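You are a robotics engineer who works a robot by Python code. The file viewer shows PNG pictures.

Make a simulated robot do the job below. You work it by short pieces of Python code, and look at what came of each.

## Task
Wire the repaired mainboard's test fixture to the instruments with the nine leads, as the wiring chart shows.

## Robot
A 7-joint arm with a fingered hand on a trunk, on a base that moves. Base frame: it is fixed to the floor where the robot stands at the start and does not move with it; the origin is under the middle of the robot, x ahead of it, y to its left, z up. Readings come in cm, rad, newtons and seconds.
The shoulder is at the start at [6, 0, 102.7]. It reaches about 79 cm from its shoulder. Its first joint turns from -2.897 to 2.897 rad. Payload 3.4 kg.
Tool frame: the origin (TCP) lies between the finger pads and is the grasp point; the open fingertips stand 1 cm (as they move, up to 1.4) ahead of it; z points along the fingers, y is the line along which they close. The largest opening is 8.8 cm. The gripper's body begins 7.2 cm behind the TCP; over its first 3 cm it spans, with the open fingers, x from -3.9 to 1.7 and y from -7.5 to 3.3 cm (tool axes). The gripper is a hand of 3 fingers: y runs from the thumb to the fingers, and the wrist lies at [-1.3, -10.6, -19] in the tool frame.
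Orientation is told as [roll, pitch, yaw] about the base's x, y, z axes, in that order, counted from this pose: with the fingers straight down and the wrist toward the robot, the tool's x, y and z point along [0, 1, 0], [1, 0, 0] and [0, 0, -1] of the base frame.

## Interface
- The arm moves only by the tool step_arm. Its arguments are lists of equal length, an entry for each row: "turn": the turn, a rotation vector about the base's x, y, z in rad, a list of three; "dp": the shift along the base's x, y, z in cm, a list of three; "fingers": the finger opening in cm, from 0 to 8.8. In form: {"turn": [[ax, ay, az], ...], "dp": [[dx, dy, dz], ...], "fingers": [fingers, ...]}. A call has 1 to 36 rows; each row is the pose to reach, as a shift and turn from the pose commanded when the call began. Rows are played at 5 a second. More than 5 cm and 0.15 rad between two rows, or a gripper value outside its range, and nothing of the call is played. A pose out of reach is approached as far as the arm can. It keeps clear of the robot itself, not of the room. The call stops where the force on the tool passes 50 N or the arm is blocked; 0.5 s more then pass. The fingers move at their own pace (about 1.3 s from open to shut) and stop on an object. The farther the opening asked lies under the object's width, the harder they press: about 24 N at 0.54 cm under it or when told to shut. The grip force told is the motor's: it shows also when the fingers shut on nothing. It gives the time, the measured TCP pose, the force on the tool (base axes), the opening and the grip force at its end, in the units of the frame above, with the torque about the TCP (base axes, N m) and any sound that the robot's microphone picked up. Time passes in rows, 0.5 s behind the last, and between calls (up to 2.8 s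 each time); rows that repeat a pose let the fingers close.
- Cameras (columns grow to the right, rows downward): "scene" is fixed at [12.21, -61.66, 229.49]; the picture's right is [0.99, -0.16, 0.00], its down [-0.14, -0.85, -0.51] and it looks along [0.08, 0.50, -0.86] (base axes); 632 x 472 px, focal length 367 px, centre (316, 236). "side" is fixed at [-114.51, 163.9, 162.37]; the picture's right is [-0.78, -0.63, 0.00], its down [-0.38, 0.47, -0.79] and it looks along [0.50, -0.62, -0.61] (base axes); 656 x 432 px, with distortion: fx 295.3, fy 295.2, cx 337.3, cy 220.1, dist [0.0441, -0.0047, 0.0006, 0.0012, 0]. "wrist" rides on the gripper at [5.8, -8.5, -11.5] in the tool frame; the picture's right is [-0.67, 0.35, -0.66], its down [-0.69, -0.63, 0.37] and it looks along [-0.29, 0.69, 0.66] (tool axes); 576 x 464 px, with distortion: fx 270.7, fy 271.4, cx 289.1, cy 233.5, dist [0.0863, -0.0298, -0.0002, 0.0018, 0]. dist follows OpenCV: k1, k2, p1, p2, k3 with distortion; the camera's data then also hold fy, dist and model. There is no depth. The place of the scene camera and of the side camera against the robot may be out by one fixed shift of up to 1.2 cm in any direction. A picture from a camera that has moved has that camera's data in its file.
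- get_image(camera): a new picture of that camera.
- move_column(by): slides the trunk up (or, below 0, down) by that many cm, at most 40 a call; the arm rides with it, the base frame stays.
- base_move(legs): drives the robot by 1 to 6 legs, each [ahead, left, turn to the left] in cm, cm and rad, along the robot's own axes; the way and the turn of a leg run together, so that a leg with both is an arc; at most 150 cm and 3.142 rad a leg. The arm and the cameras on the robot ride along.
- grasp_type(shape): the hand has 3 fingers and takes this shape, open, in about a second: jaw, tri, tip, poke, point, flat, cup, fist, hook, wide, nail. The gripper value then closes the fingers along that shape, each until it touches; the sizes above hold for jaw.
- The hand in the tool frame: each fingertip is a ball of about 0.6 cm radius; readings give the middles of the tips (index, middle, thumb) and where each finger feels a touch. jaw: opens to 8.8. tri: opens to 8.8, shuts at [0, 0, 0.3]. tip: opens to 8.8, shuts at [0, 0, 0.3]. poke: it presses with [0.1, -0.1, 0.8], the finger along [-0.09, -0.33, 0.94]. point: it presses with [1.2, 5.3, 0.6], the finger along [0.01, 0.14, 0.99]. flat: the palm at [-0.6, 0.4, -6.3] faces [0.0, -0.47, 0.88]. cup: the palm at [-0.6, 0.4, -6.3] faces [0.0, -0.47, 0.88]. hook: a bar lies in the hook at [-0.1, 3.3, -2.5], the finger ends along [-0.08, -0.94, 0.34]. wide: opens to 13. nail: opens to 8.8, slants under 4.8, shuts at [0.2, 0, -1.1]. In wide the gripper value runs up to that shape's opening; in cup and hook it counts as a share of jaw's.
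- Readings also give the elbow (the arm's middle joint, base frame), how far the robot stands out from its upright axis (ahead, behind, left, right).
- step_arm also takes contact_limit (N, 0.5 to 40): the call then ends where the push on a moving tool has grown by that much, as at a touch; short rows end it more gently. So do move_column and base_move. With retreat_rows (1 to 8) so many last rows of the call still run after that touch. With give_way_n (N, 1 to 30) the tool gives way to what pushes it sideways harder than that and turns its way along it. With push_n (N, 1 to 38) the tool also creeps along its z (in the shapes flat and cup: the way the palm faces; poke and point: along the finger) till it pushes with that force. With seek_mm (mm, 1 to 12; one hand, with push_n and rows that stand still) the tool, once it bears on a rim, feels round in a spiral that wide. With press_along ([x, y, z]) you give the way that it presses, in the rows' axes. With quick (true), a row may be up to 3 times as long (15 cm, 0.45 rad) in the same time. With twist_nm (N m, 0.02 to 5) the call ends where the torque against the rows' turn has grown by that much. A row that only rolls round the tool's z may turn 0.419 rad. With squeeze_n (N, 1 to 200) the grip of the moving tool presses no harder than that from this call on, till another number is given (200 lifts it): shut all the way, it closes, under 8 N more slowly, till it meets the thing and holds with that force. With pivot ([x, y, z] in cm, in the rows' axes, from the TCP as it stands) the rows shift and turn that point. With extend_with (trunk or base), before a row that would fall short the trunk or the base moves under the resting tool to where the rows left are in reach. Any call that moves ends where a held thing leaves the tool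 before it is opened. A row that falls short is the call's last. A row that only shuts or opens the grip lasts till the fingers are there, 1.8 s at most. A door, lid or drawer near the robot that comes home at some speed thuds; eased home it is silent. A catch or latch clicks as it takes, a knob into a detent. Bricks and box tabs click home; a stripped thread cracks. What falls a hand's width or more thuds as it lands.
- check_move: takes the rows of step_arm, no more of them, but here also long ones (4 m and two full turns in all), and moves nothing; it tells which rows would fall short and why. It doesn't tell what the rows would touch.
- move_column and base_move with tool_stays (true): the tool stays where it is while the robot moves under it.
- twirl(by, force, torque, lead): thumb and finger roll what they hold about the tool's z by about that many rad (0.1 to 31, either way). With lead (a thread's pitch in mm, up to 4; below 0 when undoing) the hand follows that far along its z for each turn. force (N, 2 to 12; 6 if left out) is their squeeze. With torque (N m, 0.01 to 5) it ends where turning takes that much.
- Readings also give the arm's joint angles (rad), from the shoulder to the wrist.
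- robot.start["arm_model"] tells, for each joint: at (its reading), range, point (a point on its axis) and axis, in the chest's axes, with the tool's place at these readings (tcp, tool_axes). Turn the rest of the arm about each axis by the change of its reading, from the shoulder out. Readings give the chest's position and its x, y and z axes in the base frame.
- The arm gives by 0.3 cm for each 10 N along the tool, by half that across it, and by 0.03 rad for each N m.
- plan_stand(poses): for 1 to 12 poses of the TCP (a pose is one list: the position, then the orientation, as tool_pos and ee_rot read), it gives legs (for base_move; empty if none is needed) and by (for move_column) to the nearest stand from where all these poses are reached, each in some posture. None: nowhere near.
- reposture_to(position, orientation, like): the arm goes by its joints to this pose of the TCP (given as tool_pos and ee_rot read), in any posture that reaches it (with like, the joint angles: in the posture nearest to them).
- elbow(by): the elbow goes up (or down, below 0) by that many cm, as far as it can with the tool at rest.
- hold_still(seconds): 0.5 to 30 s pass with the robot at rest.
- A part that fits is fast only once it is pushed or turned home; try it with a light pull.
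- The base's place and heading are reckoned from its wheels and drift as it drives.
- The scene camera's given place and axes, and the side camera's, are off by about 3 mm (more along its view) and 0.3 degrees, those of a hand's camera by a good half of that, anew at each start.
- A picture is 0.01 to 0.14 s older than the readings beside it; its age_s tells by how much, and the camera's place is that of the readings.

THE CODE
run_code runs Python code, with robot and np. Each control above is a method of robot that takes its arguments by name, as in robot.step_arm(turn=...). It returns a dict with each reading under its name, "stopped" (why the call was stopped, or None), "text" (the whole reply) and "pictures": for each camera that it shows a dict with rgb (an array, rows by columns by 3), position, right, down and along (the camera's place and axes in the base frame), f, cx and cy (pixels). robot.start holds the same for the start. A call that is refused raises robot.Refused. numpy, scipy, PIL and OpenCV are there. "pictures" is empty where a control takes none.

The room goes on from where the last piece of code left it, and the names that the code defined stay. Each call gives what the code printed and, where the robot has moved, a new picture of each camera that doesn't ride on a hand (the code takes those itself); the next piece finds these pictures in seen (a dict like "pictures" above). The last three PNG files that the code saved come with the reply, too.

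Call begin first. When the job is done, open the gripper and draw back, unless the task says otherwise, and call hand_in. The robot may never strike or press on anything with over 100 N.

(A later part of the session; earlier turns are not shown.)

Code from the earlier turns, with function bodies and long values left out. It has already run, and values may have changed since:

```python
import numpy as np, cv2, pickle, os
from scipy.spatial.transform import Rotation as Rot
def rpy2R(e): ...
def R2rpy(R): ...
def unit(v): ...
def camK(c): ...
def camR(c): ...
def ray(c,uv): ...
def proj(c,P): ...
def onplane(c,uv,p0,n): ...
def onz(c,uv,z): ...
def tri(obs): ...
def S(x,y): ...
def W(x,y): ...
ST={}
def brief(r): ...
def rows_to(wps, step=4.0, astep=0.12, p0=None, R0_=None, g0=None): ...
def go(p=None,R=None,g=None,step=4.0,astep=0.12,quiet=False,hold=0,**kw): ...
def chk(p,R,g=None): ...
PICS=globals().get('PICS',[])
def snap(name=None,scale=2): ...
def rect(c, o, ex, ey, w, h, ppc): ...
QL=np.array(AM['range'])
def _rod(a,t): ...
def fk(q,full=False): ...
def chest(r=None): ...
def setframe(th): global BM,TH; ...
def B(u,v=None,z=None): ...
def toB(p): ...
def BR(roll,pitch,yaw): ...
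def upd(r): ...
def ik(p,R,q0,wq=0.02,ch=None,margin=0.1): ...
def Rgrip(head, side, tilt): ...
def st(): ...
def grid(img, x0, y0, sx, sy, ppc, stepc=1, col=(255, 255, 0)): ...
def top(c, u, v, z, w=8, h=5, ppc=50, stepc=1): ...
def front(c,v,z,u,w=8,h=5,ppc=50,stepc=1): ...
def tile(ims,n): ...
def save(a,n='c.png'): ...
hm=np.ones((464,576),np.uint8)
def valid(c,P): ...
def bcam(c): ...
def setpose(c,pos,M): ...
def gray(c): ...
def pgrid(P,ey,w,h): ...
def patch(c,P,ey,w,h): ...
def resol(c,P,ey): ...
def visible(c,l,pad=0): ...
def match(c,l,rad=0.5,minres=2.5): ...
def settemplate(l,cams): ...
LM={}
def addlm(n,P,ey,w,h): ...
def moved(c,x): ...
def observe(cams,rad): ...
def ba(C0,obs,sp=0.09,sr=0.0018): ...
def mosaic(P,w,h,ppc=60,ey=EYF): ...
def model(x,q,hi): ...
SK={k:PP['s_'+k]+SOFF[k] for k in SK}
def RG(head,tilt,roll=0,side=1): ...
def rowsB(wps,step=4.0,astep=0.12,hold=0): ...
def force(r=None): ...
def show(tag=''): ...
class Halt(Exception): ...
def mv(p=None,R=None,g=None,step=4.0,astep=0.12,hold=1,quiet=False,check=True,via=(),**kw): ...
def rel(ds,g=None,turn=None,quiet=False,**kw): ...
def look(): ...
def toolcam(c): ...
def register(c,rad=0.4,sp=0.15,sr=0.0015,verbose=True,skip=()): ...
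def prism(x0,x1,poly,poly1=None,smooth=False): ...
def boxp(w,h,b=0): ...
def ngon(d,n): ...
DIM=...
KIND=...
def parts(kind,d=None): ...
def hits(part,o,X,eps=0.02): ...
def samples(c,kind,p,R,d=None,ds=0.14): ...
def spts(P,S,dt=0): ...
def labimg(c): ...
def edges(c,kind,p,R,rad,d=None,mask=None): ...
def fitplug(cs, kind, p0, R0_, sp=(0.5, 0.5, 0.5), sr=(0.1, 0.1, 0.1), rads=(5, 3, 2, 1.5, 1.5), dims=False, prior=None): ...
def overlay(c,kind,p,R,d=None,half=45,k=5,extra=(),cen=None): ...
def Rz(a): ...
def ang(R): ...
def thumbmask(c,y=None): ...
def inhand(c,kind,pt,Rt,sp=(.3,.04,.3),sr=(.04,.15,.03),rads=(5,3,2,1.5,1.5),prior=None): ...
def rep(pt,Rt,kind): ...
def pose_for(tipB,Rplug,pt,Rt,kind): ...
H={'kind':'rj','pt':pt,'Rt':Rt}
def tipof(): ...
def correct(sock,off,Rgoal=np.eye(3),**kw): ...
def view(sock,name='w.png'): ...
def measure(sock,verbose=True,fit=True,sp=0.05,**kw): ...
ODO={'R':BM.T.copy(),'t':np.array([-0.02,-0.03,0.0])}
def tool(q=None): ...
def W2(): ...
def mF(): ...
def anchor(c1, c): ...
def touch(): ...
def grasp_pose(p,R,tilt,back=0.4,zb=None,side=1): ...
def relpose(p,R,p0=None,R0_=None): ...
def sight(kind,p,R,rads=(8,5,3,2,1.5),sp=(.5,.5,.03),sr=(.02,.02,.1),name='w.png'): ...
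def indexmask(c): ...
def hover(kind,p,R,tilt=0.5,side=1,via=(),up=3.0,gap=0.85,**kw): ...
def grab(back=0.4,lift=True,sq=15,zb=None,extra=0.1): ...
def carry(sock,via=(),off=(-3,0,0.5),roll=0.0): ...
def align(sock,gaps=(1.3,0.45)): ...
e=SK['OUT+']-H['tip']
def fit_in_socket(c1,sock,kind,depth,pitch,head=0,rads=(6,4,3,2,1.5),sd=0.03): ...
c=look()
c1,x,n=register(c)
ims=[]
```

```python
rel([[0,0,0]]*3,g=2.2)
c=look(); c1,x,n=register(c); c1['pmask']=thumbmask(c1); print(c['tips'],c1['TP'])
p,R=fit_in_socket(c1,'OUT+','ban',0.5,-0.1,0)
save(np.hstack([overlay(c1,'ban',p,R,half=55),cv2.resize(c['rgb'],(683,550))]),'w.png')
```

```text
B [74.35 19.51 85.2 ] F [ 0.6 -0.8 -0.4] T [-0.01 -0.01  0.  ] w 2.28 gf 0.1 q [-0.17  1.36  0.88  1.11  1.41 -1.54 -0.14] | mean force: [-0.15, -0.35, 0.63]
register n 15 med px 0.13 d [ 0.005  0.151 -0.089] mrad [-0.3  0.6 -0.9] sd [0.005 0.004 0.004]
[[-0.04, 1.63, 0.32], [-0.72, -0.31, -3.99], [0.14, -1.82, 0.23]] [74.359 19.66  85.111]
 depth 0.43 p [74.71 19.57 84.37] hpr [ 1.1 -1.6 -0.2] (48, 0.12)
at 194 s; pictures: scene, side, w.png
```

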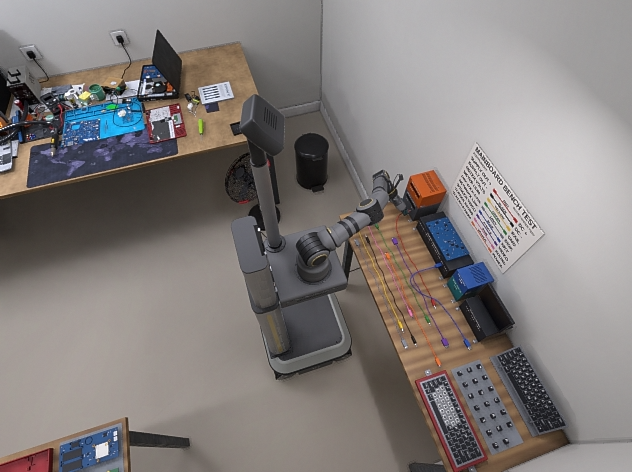

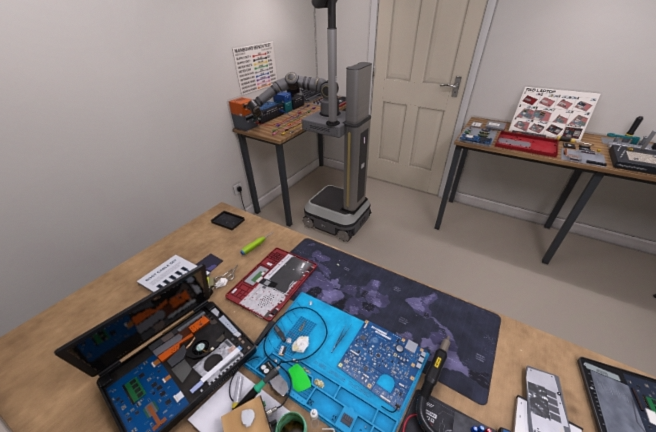

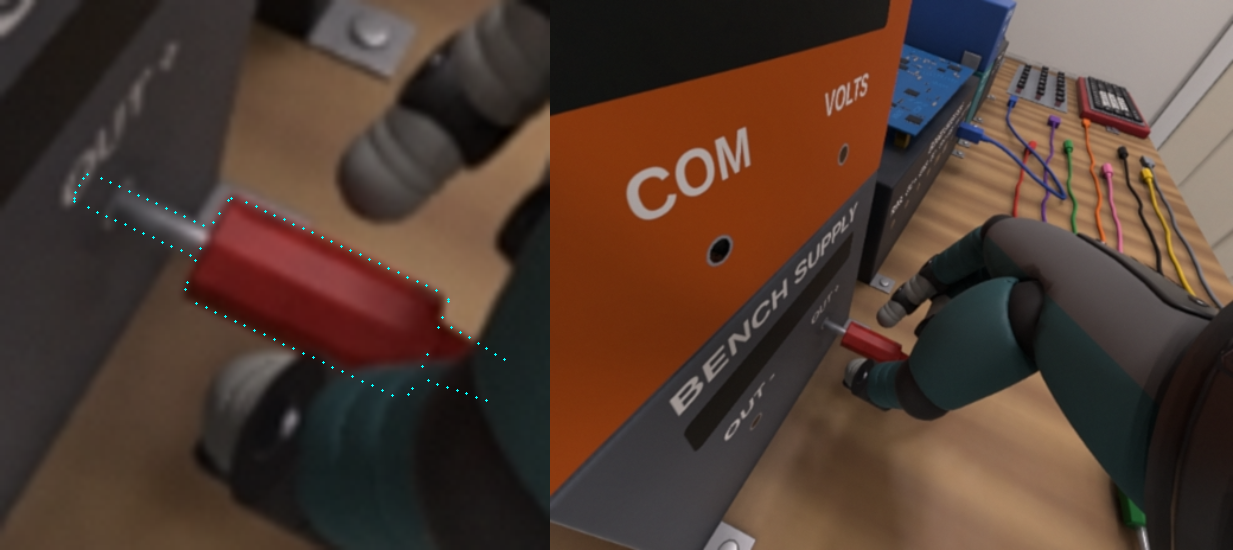

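```python
def regrip(sock,p,R,c1,tilt=0.6,back=0.6,roll=0.0,dz=-0.02,sq=200):
    Rg=RG(0,tilt,roll); cpt=p-R[:,0]*back; cpt[1:]=0.5*cpt[1:]+0.5*SK[sock][1:]; cpt[2]+=dz
    pg=cpt-Rg@np.array([0,0.05,0.27]); d,tv=relpose(pg,Rg,c1['TP'],c1['TR'])
    n=int(max(3,np.ceil(np.linalg.norm(tv)/0.04),np.ceil(np.linalg.norm(d)/0.4)))
    rel([d*i/n for i in range(1,n+1)]+[d],turn=[tv*i/n for i in range(1,n+1)]+[tv],contact_limit=4,quiet=True)
    c=look(); c1,x,n=register(c,verbose=False,sp=0.15); d=pg-c1['TP']; print(' regrip residual',d.round(2))
    if np.abs(d).max()>0.06 and np.abs(d).max()<0.4: rel([d,d,d],quiet=True)
    rel([[0,0,0]]*4,g=0.0,squeeze_n=sq)
    c=look(); c1,x,n=register(c,verbose=False,sp=0.15)
    H['pt']=c1['TR'].T@(p-c1['TP']); H['Rt']=c1['TR'].T@R
def depth(sock,d0):
    k=H['kind']; c=look(); c1,x,n=register(c,verbose=False,sp=0.1); c1['pmask']=thumbmask(c1)
    p,R=fit_in_socket(c1,sock,k,d0,0,0,rads=(5,3,2,1.5)); H['c']=c1
    H['pt']=c1['TR'].T@(p-c1['TP']); H['Rt']=c1['TR'].T@R; H['Rp']=R; H['p'],H['R']=p,R
    H['depth']=(p+R[:,0]*(DIM[k][0]/2+DIM[k][3]))[0]-77.3
    return H['depth']
def push(sock,n=12,fmax=16.5,stp=0.25):
    k=H['kind']; snapped=False; d=H['depth']
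    for i in range(n):
        f=mF(); lat=np.clip(f[1:]*0.015,-0.05,0.05)*(np.abs(f[1:])>1.2)
        r=rel([[stp/2,lat[0],lat[1]]]+[[stp,lat[0],lat[1]]]*3,contact_limit=10,quiet=True)
        snapped|='heard' in r['text']
        print(' F',mF().round(1),'gf',r['gripper_force'],'w',r['gripper_width'],r.get('touch'),[l for l in r['text'].split('\n') if 'heard' in l],r['stopped'] or '',end='')
        d=depth(sock,min(d+0.1,DIM[k][3]))
        if r['stopped'] or -mF()[0]>fmax or (d>DIM[k][3]-0.05 and (snapped or -mF()[0]>12)): break
    view(sock)
regrip('OUT+',p,R,c1); depth('OUT+',0.43); push('OUT+')
```

```text
regrip residual [ 0.   -0.03  0.02]
 B [73.79 19.49 84.62] F [-0.1 -0.8  0.9] T [-0.05  0.01 -0.02] w 0.73 gf 23.3 q [-0.17  1.35  0.86  1.16  1.38 -1.53 -0.04] | mean force: [-0.21, -0.61, 0.19] ; touch: [[0.03, 0.72, 0.44], -, [-0.03, -0.63, 0.39]]
 depth 0.48 p [74.77 19.58 84.17] hpr [ 0.8 -6.2 -0.2] (52, 0.24)
 F [-3.5 -1.1  0.5] gf 24.2 w 0.73 [[0.02, 0.67, 0.34], None, [-0.08, -0.44, 0.3]] []  depth 0.48 p [74.78 19.58 84.17] hpr [ 0.7 -6.3 -0.2] (50, 0.18)
 F [-8.4 -2.1  0.9] gf 23.7 w 0.72 [[0.01, 0.67, 0.43], None, [-0.15, -0.45, 0.19]] []  depth 0.49 p [74.76 19.68 84.33] hpr [-1.6 -2.7  0. ] (44, 0.15)
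 F [-7.4 -1.4  0.6] gf 24.4 w 0.72 [[0.02, 0.74, 0.43], None, [-0.1, -0.49, 0.26]] []  depth 0.71 p [74.99 19.71 84.48] hpr [-2.7  0.8 -0. ] (44, 0.19)
 F [-10.4  -1.3   1.8] gf 23.6 w 0.77 [[-0.06, 0.66, 0.4], None, [-0.06, -0.59, 0.18]] []  depth 0.94 p [75.22 19.61 84.41] hpr [ 0.  -1.1 -0.1] (38, 0.17)
 F [-12.7  -1.6   2. ] gf 23.9 w 0.78 [[0.05, 0.71, 0.38], None, [-0.06, -0.43, 0.17]] []  depth 1.05 p [75.33 19.57 84.34] hpr [ 1.  -3.2 -0.1] (36, 0.21)
 F [-14.4  -0.7   2.6] gf 24.0 w 0.78 [[0.01, 0.7, 0.38], None, [-0.08, -0.46, 0.2]] []  depth 1.17 p [75.44 19.61 84.45] hpr [ 0.   0.1 -0. ] (42, 0.16)
 F [-11.2   0.4   2.4] gf 24.3 w 0.77 [[-0.01, 0.68, 0.34], None, [0.06, -0.56, 0.23]] ['heard: snap']  depth 1.56 p [75.83 19.65 84.48] hpr [-1.5  1.2 -0.1] (30, 0.29)
 F [-15.7  -0.8   2.3] gf 23.7 w 0.77 [[0.09, 0.7, 0.44], None, [-0.08, -0.48, 0.2]] []  depth 1.65 p [75.93 19.59 84.37] hpr [ 0.8 -3.5 -0.1] (34, 0.32)
at 205 s; pictures: scene, side, w.png
```

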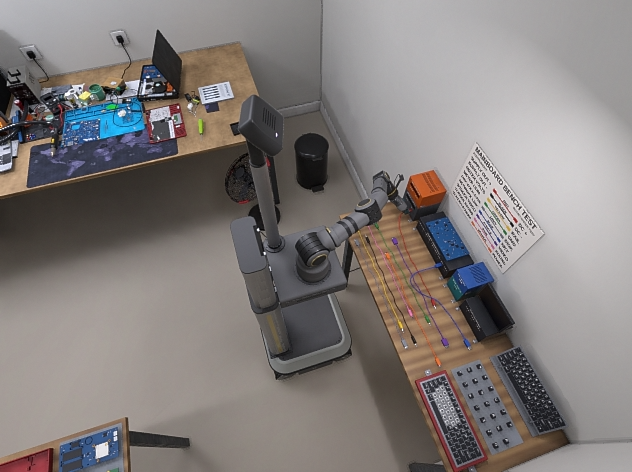

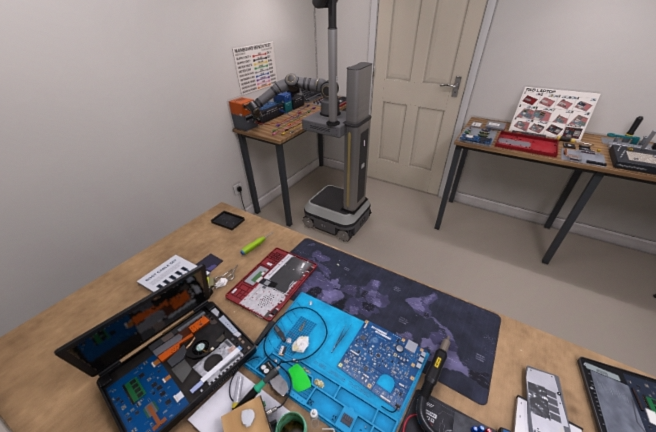

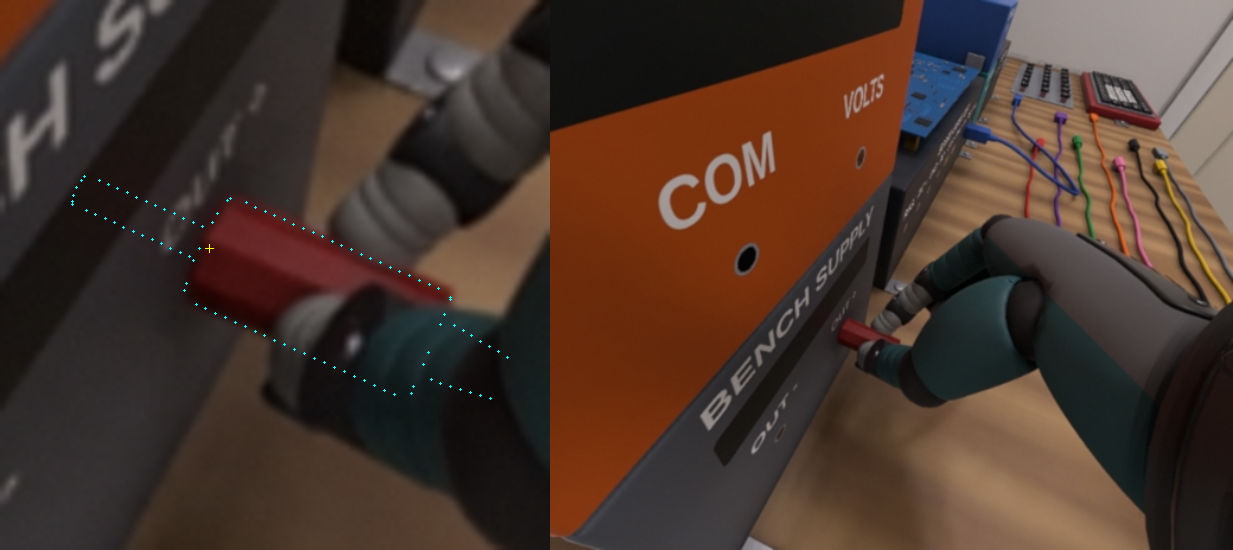

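```python
def release(sock,gap=0.55,pull=2.0,up=((-0.3,0,0.6),(-0.8,0,1.6),(-2,0,3.5),(-4,0,5))):
    k=H['kind']
    for i in range(8):
        f=mF()[0]
        if f>pull: break
        rel([[-np.clip((pull+0.6-f)*0.035,0.06,0.35),0,0]]*3,quiet=True)
    print(' pull test',mF().round(1),ST['r'].get('heard'),end=''); depth(sock,DIM[k][3])
    rel([[0.12,0,0],[0.25,0,0],[0.25,0,0]],quiet=True)
    rel([[0,0,0],[-0.08,0,0],[-0.08,0,0],[-0.08,0,0]],g=DIM[k][1]+gap)
    rel(up,contact_limit=6)
    for n in ('s_'+sock,): LM[n]['off']=True
def verify(sock,kind,name='w.png'):
    c=look(); c1,x,n=register(c); c1['pmask']=hm
    p,R=fit_in_socket(c1,sock,kind,DIM[kind][3],0,0,rads=(3,2,1.5))
    if name: save(np.hstack([overlay(c1,kind,p,R,half=46,k=6),cv2.resize(c['rgb'],(685,552))]),name)
LM['s_NET']['off']=True
release('OUT+')
mv([65,14,89],RG(0.5,0.55),hold=2); verify('OUT+','ban')
```

```text
pull test [2.9 0.8 1.7] None depth 1.64 p [75.92 19.63 84.42] hpr [-1.  -1.3 -0.1] (37, 0.25)
 B [74.93 19.5  84.82] F [-0.6  1.7 -0.7] T [ 0.02  0.03 -0.01] w 1.58 gf 0.0 q [-0.18  1.37  0.85  1.1   1.38 -1.52 -0.08] | mean force: [0.1, -0.26, 0.14]
 B [71.14 19.36 89.82] F [-0.6  0.4 -0.5] T [0.02 0.01 0.  ] w 1.59 gf 0.1 q [-0.09  1.18  0.92  1.39  1.45 -1.6   0.01] | 
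 B [64.94 13.97 89.08] F [ 0.3  0.1 -0.4] T [-0.03 -0.01  0.01] w 1.59 gf 0.0 q [ 0.32  0.89  0.98  2.12  1.18 -1.23 -0.02] | mean force: [-0.04, -0.03, -0.06]
register n 42 med px 0.08 d [-0.009  0.219 -0.111] mrad [-1.1  0.2  0.3] sd [0.015 0.006 0.013]
 depth 1.63 p [75.91 19.62 84.45] hpr [ 0.1 -0.   0.8] (74, 0.31)
at 215 s; pictures: scene, side, w.png
```

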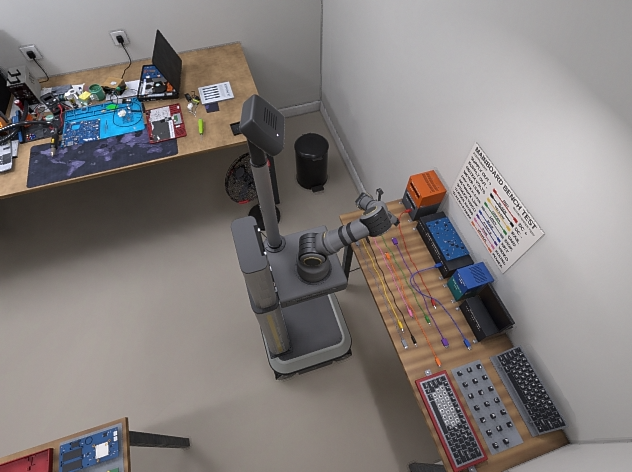

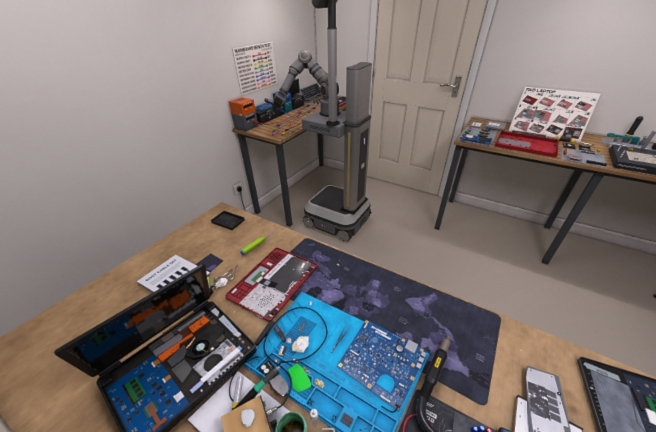

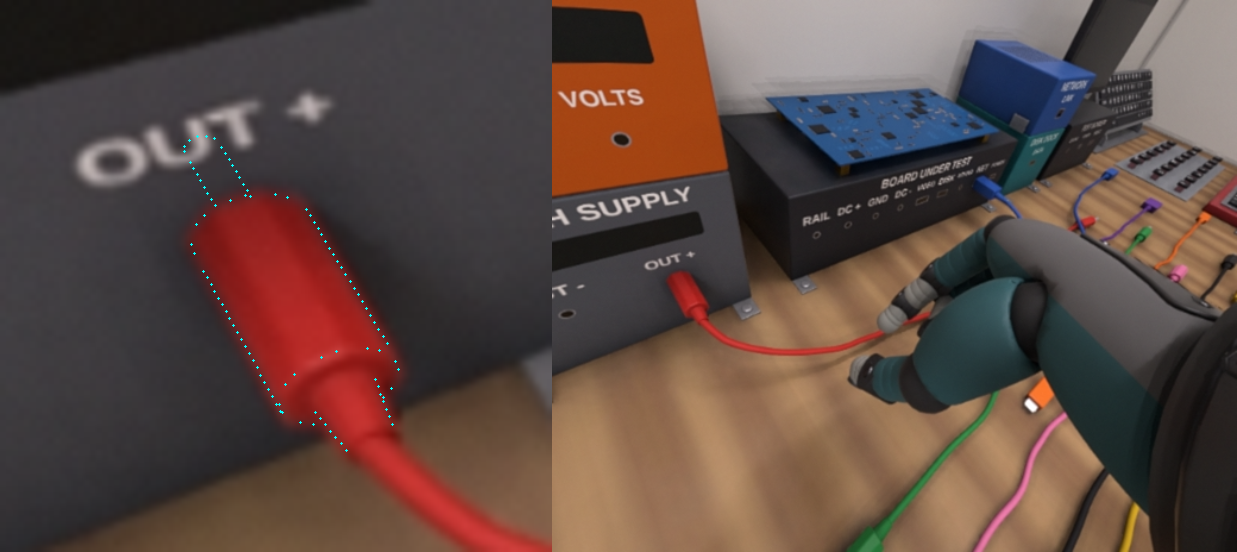

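```python
def compose(cs,u0=43,u1=80,v0=32,v1=-54,ppc=18,z=80.4):
    X,Y=np.meshgrid(v0-(np.arange(int((v0-v1)*ppc))+.5)/ppc,u1-(np.arange(int((u1-u0)*ppc))+.5)/ppc)
    G=np.stack([Y,X,np.full_like(X,z)],-1); out=np.zeros(X.shape+(3,),np.uint8); best=np.zeros(X.shape)
    for c in cs:
        uv=proj(c,G).astype(np.float32); d=G-c['position']; r=np.linalg.norm(d,axis=-1)
        sc=valid(c,G)*np.abs(d[...,2])/r**2.5; m=sc>best
        out[m]=cv2.remap(c['rgb'],uv[...,0],uv[...,1],cv2.INTER_CUBIC)[m]; best[m]=sc[m]
    return grid(out,v0,u1,-1,-1,ppc,5)
def overview(vs=(8,-16,-38),u=53,z=100,name='c.png'):
    cs=[]
    for v in vs:
        mv([u,v,z],RG(1.2,-0.1),hold=1,quiet=True,step=5,astep=0.14); cs.append(look())
    save(compose(cs),name); return cs
OV=overview(); show()
```

```text
B [ 53.12 -37.97  99.97] F [-0.8  0.6 -0.7] T [-0.05  0.01 -0.03] w 1.59 gf 0.1 q [ 2.03  1.26  1.64  1.82  1.68 -0.94 -2.94] |
at 221 s; pictures: scene, side, c.png
```

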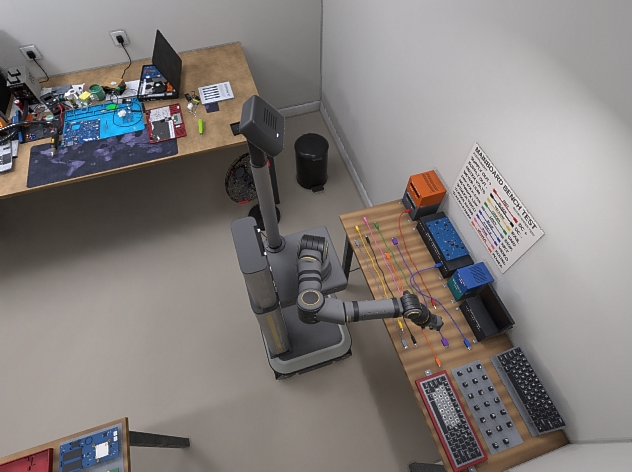

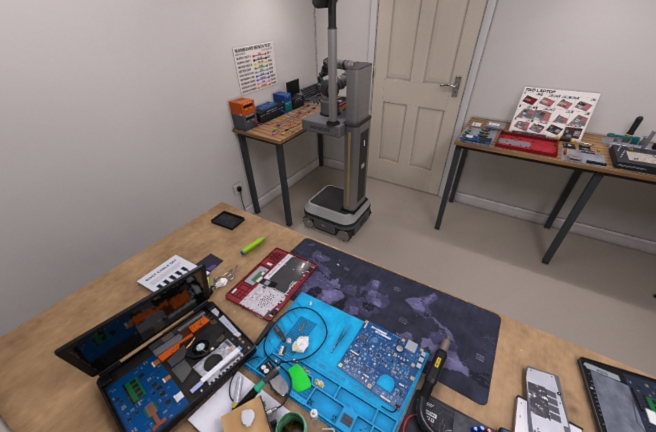

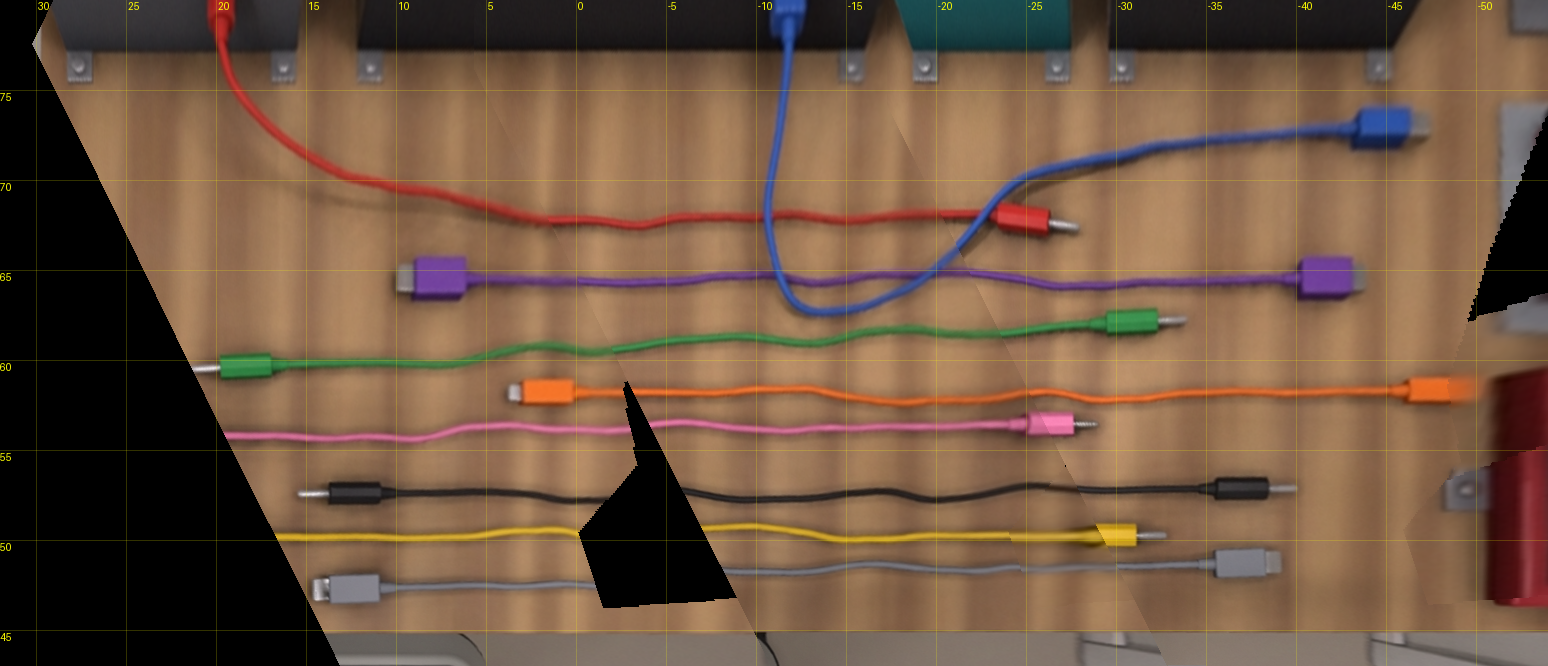

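```python
def chB(du=0,dv=0,dz=0):
    cp,cR=chest(); return ODO['R']@cp+ODO['t']+[du,dv,dz],ODO['R']@cR
def sols(p,R,ch=None,n=40,seed=0):
    rng=np.random.default_rng(seed); out=[]
    for i in range(n):
        q0=np.array([rng.uniform(-1,1),rng.uniform(0.2,1.2),rng.uniform(-1,1),rng.uniform(0.8,2.2),rng.uniform(-2.6,2.6),rng.uniform(-1.8,1.8),rng.uniform(-2.6,2.6)])
        q,e,pts=ik(p,R,q0,ch=chB() if ch is None else ch,margin=0.05)
        if e<0.05: out.append((round(float(np.minimum(q-QL[:,0],QL[:,1]-q).min()),2),q.round(2),pts[3].round(0)))
    out.sort(key=lambda a:-a[0]); return out
pg,Rg=grasp_pose(np.array([62.2,-30.8,80.62]),Rz(-np.pi/2+0.03),0.5)
for ch in ((0,0,0),(3,0,0),(3,-10,0),(3,8,0),(3,-10,-8)):
    print(ch)
    for s_ in sols(pg,Rg,chB(*ch),n=25)[:4]: print('  ',s_)
```

```text
(0, 0, 0)
   (0.37, array([ 0.53,  1.44,  0.43,  0.75,  2.1 , -1.63,  0.08]), array([ 45., -13., 111.]))
   (0.36, array([ 0.55,  1.45,  0.46,  0.75,  2.08, -1.64,  0.08]), array([ 45., -13., 110.]))
   (0.35, array([ 0.56,  1.46,  0.51,  0.75,  2.02, -1.66,  0.09]), array([ 45., -13., 110.]))
   (0.26, array([-0.05,  1.8 , -1.5 ,  0.74,  0.92,  1.6 ,  2.64]), array([ 47.,  -3., 104.]))
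(3, 0, 0)
   (0.5, array([ 0.58,  1.29,  0.35,  1.04,  2.18, -1.51,  0.16]), array([ 47., -14., 114.]))
   (0.46, array([ 0.62,  1.3 ,  0.43,  1.04,  2.1 , -1.55,  0.18]), array([ 47., -14., 114.]))
   (0.42, array([ 0.67,  1.33,  0.53,  1.04,  2.01, -1.59,  0.2 ]), array([ 46., -15., 114.]))
   (0.26, array([-0.2 ,  1.8 , -1.46,  1.04,  0.92,  1.49,  2.53]), array([ 50.,   1., 104.]))
(3, -10, 0)
   (0.52, array([ 0.41,  1.18,  0.32,  1.26,  2.32, -1.49,  0.36]), array([ 49., -19., 117.]))
   (0.44, array([ 0.52,  1.23,  0.51,  1.26,  2.16, -1.57,  0.43]), array([ 48., -22., 116.]))
   (0.39, array([ 0.59,  1.26,  0.62,  1.26,  2.07, -1.62,  0.46]), array([ 47., -23., 115.]))
   (0.32, array([ 0.66,  1.33,  0.75,  1.26, -1.2 ,  1.69, -2.65]), array([ 47., -24., 114.]))
(3, 8, 0)
   (0.43, array([ 0.65,  1.49,  0.38,  0.64,  2.07, -1.57, -0.09]), array([ 47.,  -7., 109.]))
   (0.41, array([ 0.67,  1.5 ,  0.45,  0.64,  1.99, -1.59, -0.08]), array([ 46.,  -8., 109.]))
   (0.41, array([ 0.68,  1.5 ,  0.46,  0.64,  1.99, -1.59, -0.08]), array([ 46.,  -8., 109.]))
   (0.32, array([ 0.49,  1.46, -0.1 ,  0.63,  2.54, -1.47, -0.18]), array([ 48.,  -5., 110.]))
(3, -10, -8)
   (0.44, array([ 0.41,  0.96,  0.32,  1.37,  2.39, -1.57,  0.3 ]), array([ 47., -19., 115.]))
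   (0.38, array([-0.56,  1.66, -1.51,  1.37,  0.86,  1.63,  2.48]), array([ 49.,   0., 100.]))
   (0.34, array([ 0.57,  1.02,  0.56,  1.37,  2.22, -1.66,  0.38]), array([ 46., -22., 113.]))
   (0.34, array([-0.56,  1.72, -1.57,  1.37, -2.21, -1.66, -0.69]), array([49.,  0., 98.]))
at 221 s; pictures: none, as the robot has not moved
```

```python
QB=np.array([0.4,0.7,0.4,1.8,1.9,-1.0,-0.2])
def repost(p,R,q0=QB):
    q,e,pts=ik(np.array(p,float),R,q0,ch=chB()); print('repost q',q.round(2),round(e,3))
    W=W2(); r=upd(robot.reposture_to(position=(W@(np.array(p)-ODO['t'])).tolist(),orientation=R2rpy(W@R).tolist(),like=q.tolist())); show()
def baseB():
    x,y,h=ST['r']['robot x, y, heading']; return (ODO['R']@np.array([x,y,0])+ODO['t'])[:2],h+ang(ODO['R'])[0]
def base_to(u,v,**kw):
    b,h=baseB(); d=Rz(-h)[:2,:2]@(np.array([u,v])-b)
    r=upd(robot.base_move(legs=[[float(d[0]),float(d[1]),0.0]],**kw)); show(); print(' base',baseB())
def reanchor(rad=0.7,gain=1.0):
    c=look(); c1,x,n=register(c,rad=rad,sp=0.5,sr=0.004)
    if n>=6:
        Rx=Rz(x[5]*0.6*gain); p=c['TP']
        ODO['R']=Rx@ODO['R']; ODO['t']=Rx@(ODO['t']-p)+p+x[:3]*gain
    return c1
mv([52,-25,112],None,step=5)
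repost([55,-20,110],RG(0,0.3))
base_to(19,0)
mv([62,-14,93],RG(0.4,0.55),hold=2); reanchor()
```

```text
B [ 51.92 -25.08 112.12] F [ 0.2  0.1 -0.3] T [-0.02 -0.01  0.  ] w 1.59 gf 0.1 q [ 2.17  1.07  2.08  2.06  1.88 -1.18 -2.69] | 
repost q [ 0.35 -0.22  0.02  2.18  2.41 -0.82 -1.39] 0.0
 B [ 55.07 -19.87 110.01] F [-0.4  0.3 -0.1] T [ 0.02 -0.    0.01] w 1.59 gf 0.0 q [ 0.36 -0.21  0.02  2.17  2.42 -0.82 -1.4 ] | 
 B [ 58.05 -19.67 110.11] F [-0.6 -0.4 -0.1] T [ 0.01 -0.02  0.  ] w 1.59 gf 0.1 q [ 0.35 -0.21  0.02  2.17  2.42 -0.82 -1.39] | 
 base (array([18.628,  0.127]), np.float64(-0.0010000000000000009))
 B [ 62.23 -14.13  92.75] F [-0.4 -0.   0.6] T [0.   0.   0.02] w 1.59 gf 0.1 q [ 0.51  0.2   0.15  2.51  0.44 -0.41  0.5 ] | mean force: [0.22, -0.05, -0.39]
register n 29 med px 0.06 d [-0.107  0.031  0.021] mrad [ 2.   0.1 -0.1] sd [0.015 0.014 0.025]
at 230 s; pictures: scene, side
```

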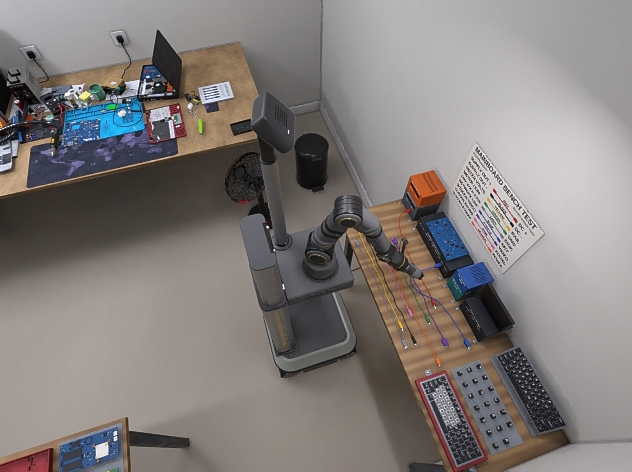

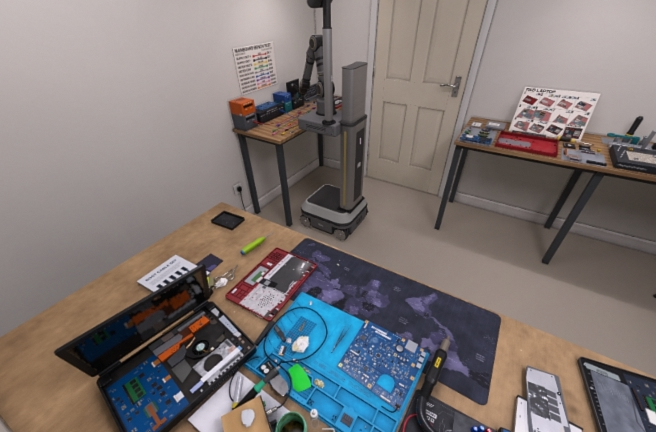

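```python
src=open('lib8.py').read()
src=src.replace("Rg=RG(h,tilt,0,side); a=R[:,0]","Rg=RG(h,tilt,H.get('roll',0)*side,side); a=R[:,0]")
src=src.replace("def hover(kind,p,R,tilt=0.5,side=1,via=(),up=3.0,gap=0.85,**kw):\n    H.update(tilt=tilt,side=side);","def hover(kind,p,R,tilt=0.5,side=1,via=(),up=3.0,gap=0.85,roll=None,**kw):\n    H.update(tilt=tilt,side=side,roll=(0.07 if kind in('ban','jack') else 0) if roll is None else roll);")
src=src.replace("def grab(back=0.4,lift=True,sq=15,zb=None,extra=0.1):","def grab(back=0.4,lift=True,sq=15,zb=None,extra=0.1,sq2=None,lim=2.5):").replace("contact_limit=2.5)","contact_limit=lim)").replace("squeeze_n=30); c=look()","squeeze_n=sq2 or sq); c=look()")
open('lib8.py','w').write(src); exec(src)
hover('ban',[62.2,-30.8,80.62],Rz(-np.pi/2+0.03),via=[(np.array([60,-24,92.]),RG(-0.6,0.5))])
print(toB(ST['r']['elbow']))
```

```text
B [ 61.86 -28.72  84.19] F [-0.8  0.5 -0.4] T [-0.01  0.03  0.  ] w 1.83 gf 0.1 q [ 0.42  1.09  0.07  1.23  2.45 -1.35  0.13] | mean force: [0.3, -0.21, -0.15]
 plug [ 61.96 -30.84  80.62] hpr [-85.9   0.    0. ] (53, 0.48)
[ 47.361  -9.867 119.34 ]
at 234 s; pictures: scene, side, w.png
```

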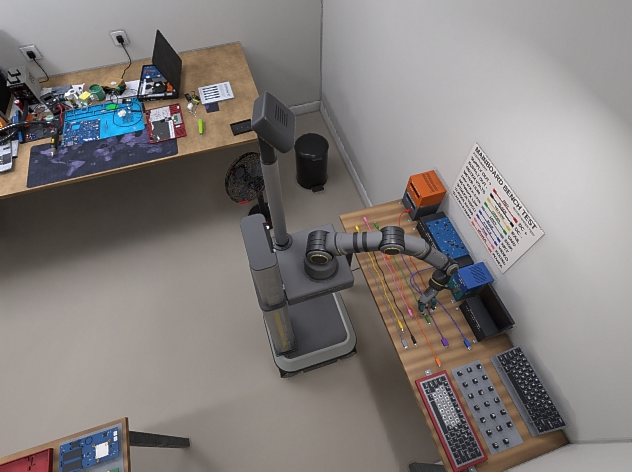

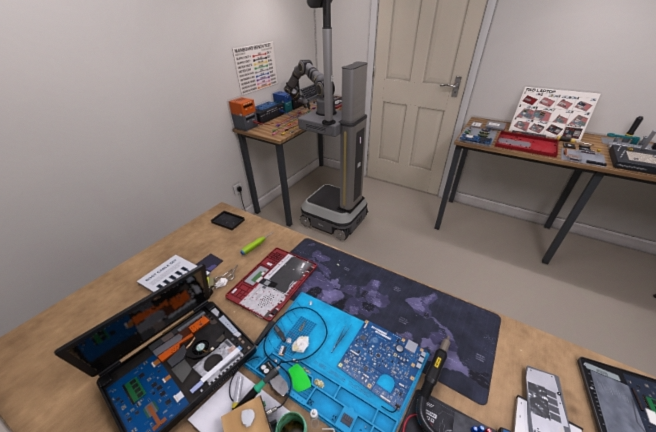

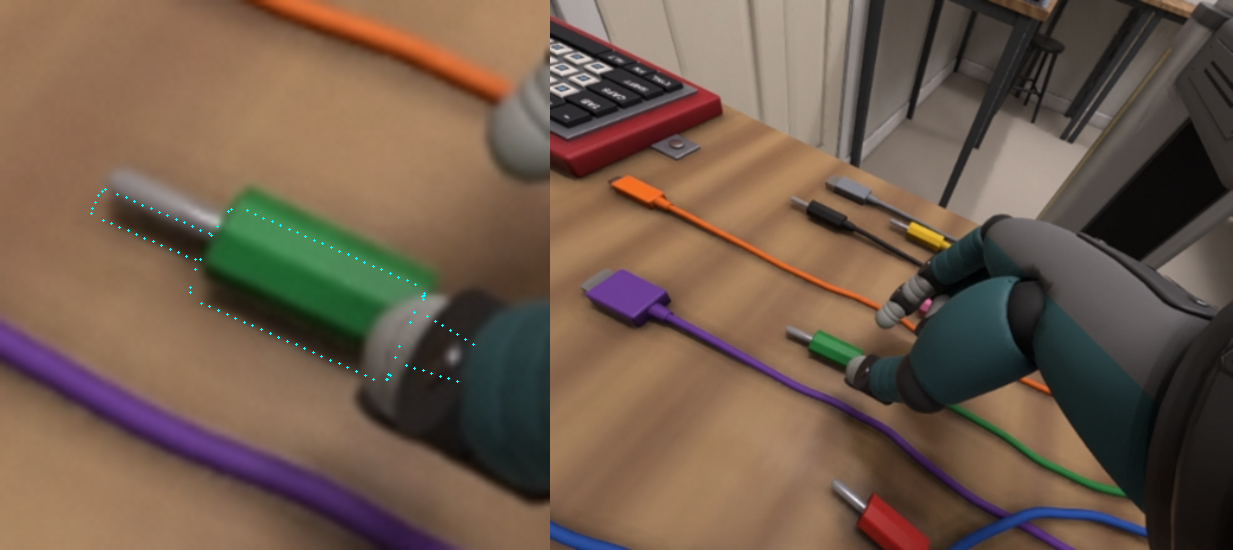

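```python
lib9=r'''
def colmask(c,col):
    rgb=cv2.GaussianBlur(c['rgb'],(3,3),0.6); h,s,v=cv2.split(cv2.cvtColor(rgb.astype(np.float32)/255,cv2.COLOR_RGB2HSV))
    if col=='red': return ((h<8)|(h>348))&(s>0.55)
    if col=='green': return (h>95)&(h<160)&(s>0.35)
    if col=='blue': return (h>205)&(h<245)&(s>0.45)
    if col=='purple': return (h>260)&(h<305)&(s>0.35)
    if col=='pink': return (h>315)&(h<352)&(s>0.25)
    if col=='orange': return (h>10)&(h<32)&(s>0.68)
    if col=='yellow': return (h>37)&(h<58)&(s>0.62)
    if col=='black': return (s<0.35)&(v<0.27)
    if col=='grey': return (s<0.22)&(v>0.2)&(v<0.72)
def colinit(c,col,p,R,span=1.0,aspan=0.3):
    kind=KIND[col]; M=colmask(c,col).astype(np.float32)*2-1; M*=c.get('pmask',hm); V=parts(kind)[0]['V']
    ce=np.round(proj(c,p)).astype(int); o=np.maximum(ce-110,0); M=M[o[1]:ce[1]+110,o[0]:ce[0]+110]
    def sc(x):
        Rn=Rz(x[2])@R; u=proj(c,V@Rn.T+p+[x[0],x[1],0])-o; m=np.zeros(M.shape,np.uint8)
        cv2.fillConvexPoly(m,cv2.convexHull(np.round(u*8).astype(np.int32)),1,shift=3); return float(M[m>0].sum())
    x=np.zeros(3)
    for s_,a_,n in((span,aspan,5),(span/4,aspan/3,2),(0.1,0.04,2)):
        g=[x+[i*s_/n,j*s_/n,k*a_/2] for i in range(-n,n+1) for j in range(-n,n+1) for k in range(-2,3)]
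        x=max(g,key=sc)
    return p+[x[0],x[1],0],Rz(x[2])@R
def sight(kind,p,R,rads=(3,2,1.5,1.5),sp=(.5,.5,.03),sr=(.02,.02,.1),name='w.png',span=1.0,aspan=0.3,c=None):
    c=look() if c is None else c; c['pmask']=thumbmask(c)&indexmask(c)
    p,R=colinit(c,H['col'],np.array(p,float),R,span,aspan)
    p,R,d,q=fitplug([c],kind,np.array(p,float),R,sp=sp,sr=sr,rads=rads)
    print(' plug',p.round(2),'hpr',np.degrees(ang(R)).round(1),q)
    H.update(kind=kind,p=p,R=R,c=c)
    if name: save(np.hstack([overlay(c,kind,p,R,half=55),cv2.resize(c['rgb'],(683,550))]),name)
'''
open('lib9.py','w').write(lib9); exec(lib9)
H['col']='green'; sight('ban',H['p'],H['R'])
```

```text
plug [ 61.65 -30.87  80.62] hpr [-87.2   0.1   0. ] (55, 0.07)
at 234 s; pictures: w.png
```

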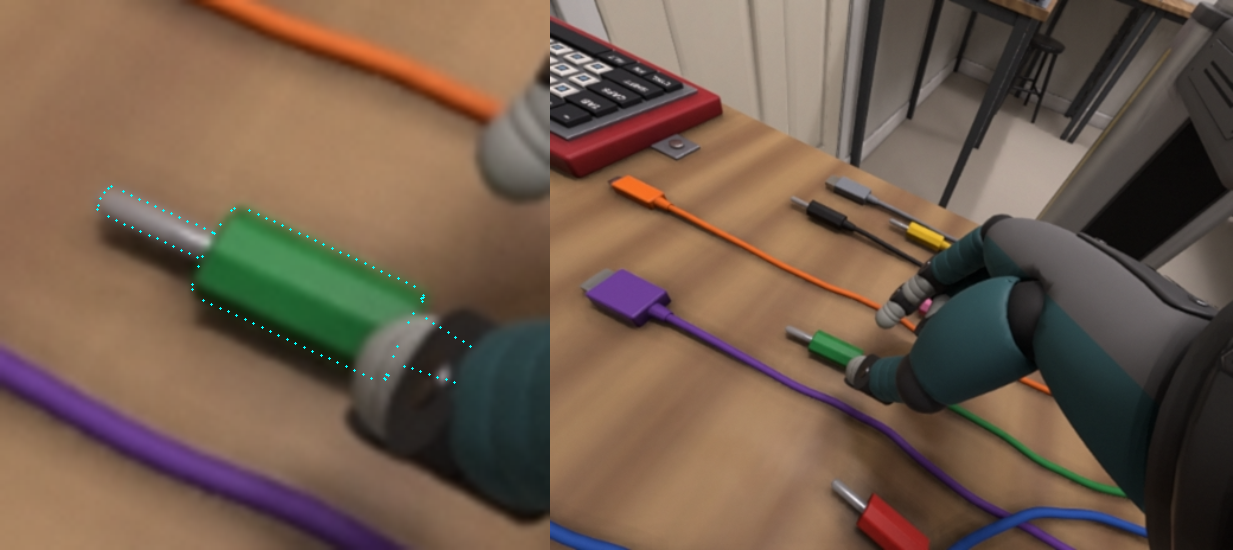

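```python
grab(sq=13,lim=3.5,extra=0.15)
```

```text
B [ 61.69 -30.35  81.1 ] F [ 0.3 -0.9  3.1] T [-0.01  0.    0.02] w 1.86 gf 0.0 q [ 0.44  1.17  0.06  1.18  2.42 -1.3   0.11] | touch: [[-0.48, 1.59, 0.86], -, -] ; stopped in row 9: the force on the tool changed by as much as was asked; the commanded pose now lies on the row's line, as far along as the tool got
 B [ 61.67 -30.36  81.01] F [ 0.5  0.8 -0.7] T [-0.03 -0.02 -0.02] w 1.15 gf 11.3 q [ 0.44  1.18  0.06  1.17  2.42 -1.3   0.11] | mean force: [-0.24, -0.18, 0.5] ; touch: [[-0.07, 0.71, 0.3], -, [0.03, -0.65, 0.2]]
 in tool [0.258 0.006 0.588] axis [0.877 0.001 0.481] | bench tip [ 61.861 -33.884  80.608] head/pitch/roll deg [-87.3   0.2   0.1]
(58, 0.16)
 B [ 61.7  -30.36  84.03] F [0.4 0.4 0.1] T [0.01 0.02 0.02] w 1.15 gf 11.7 q [ 0.45  1.09  0.08  1.22  2.43 -1.33  0.09] | mean force: [0.01, 0.22, -0.26] ; touch: [[0.0, 0.76, 0.3], -, [0.0, -0.62, 0.19]]
 in tool [0.253 0.01  0.586] axis [ 0.875 -0.     0.485] | bench tip [ 61.9   -33.883  83.614] head/pitch/roll deg [-87.1   0.5   0.4]
(58, 0.15)
at 241 s; pictures: scene, side, w.png
```

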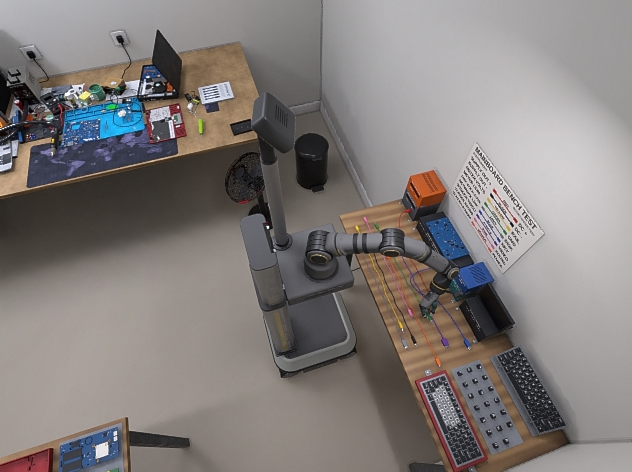

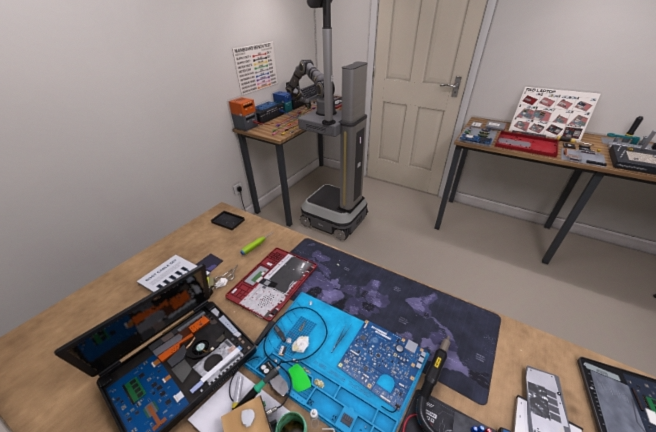

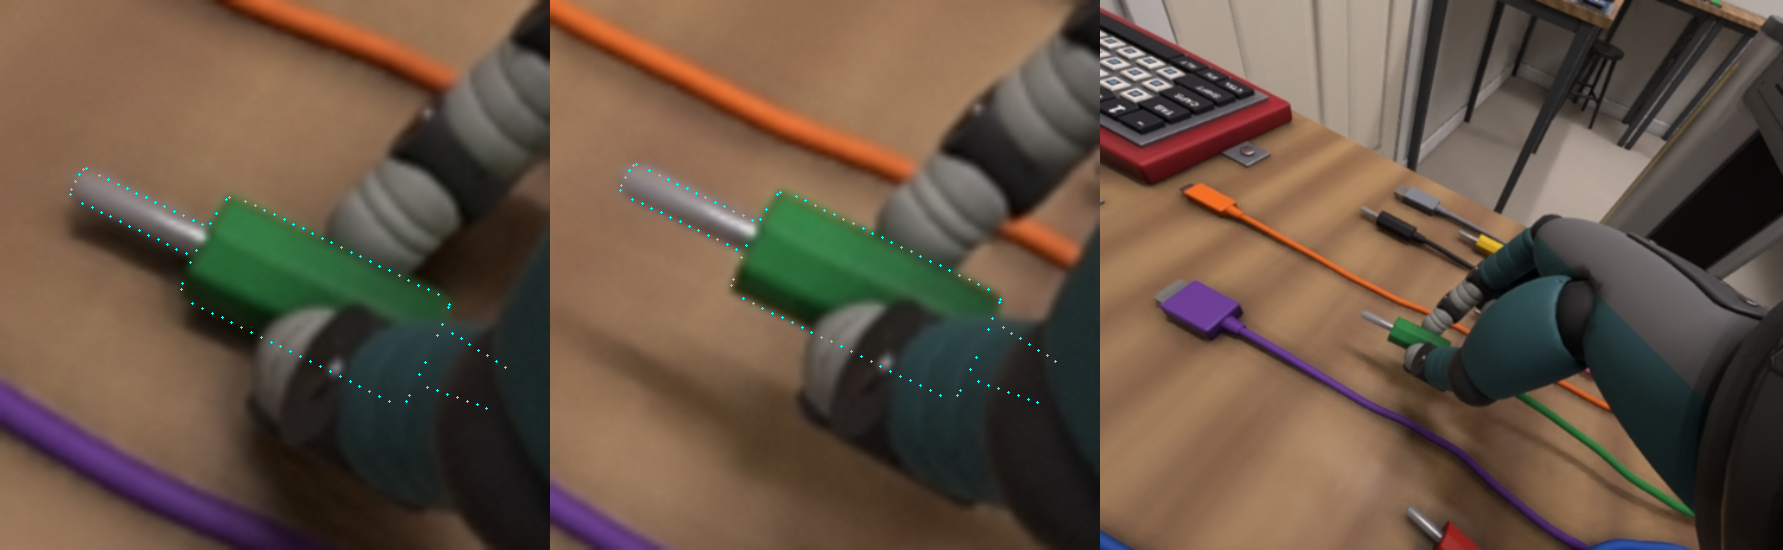

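```python
rel([[0,0,1.5],[0,0,3]],squeeze_n=7)
carry('GND',via=[(np.array([63,-24,89.]),RG(-0.7,0.5)),(np.array([66,-8,90.]),RG(0,0.5))])
align('GND'); show()
```

```text
B [ 61.63 -30.28  87.03] F [-0.5 -0.  -0.1] T [ 0.03 -0.01  0.  ] w 1.06 gf 6.8 q [ 0.46  1.01  0.08  1.26  2.43 -1.37  0.06] | touch: [[0.14, 0.7, 0.28], -, [-0.05, -0.45, 0.28]]
 B [70.67  4.01 85.48] F [ 0.3 -0.   0. ] T [-0.   -0.02 -0.02] w 1.01 gf 6.6 q [-0.12  0.78  0.3   1.88  1.71 -0.99  0.09] | mean force: [0.33, 0.37, -0.06] ; touch: [[-0.15, 0.71, 0.4], -, [-0.13, -0.52, 0.31]]
 tip-sock [-3.058  0.036 -0.045] hpr [-0.5  9.1 -3.4] fit (53, 0.23) lm 28 d [ 0.13  0.15 -0.1 ] pt [0.15 0.02 0.66] ax [0.786 0.009 0.618]
 tip-sock [-1.166 -0.006  0.175] hpr [ 0.2 -3.1 -3.4] fit (53, 0.2) lm 27 d [ 0.16  0.14 -0.04] pt [0.19 0.01 0.64] ax [0.815 0.006 0.579]
 tip-sock [-0.5    0.042 -0.029] hpr [ 0.2  0.5 -3.4] fit (53, 0.22) lm 27 d [ 0.1  -0.02 -0.13] pt [0.19 0.01 0.64] ax [0.816 0.006 0.578]
 B [73.15  4.16 84.99] F [-0.1  0.8  0.1] T [0.   0.02 0.  ] w 1.01 gf 6.9 q [-0.15  0.84  0.26  1.83  1.6  -0.97  0.21] | mean force: [-0.18, -0.39, -0.18] ; touch: [[0.07, 0.61, 0.37], -, [-0.11, -0.55, 0.33]]
at 250 s; pictures: scene, side, w.png
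```

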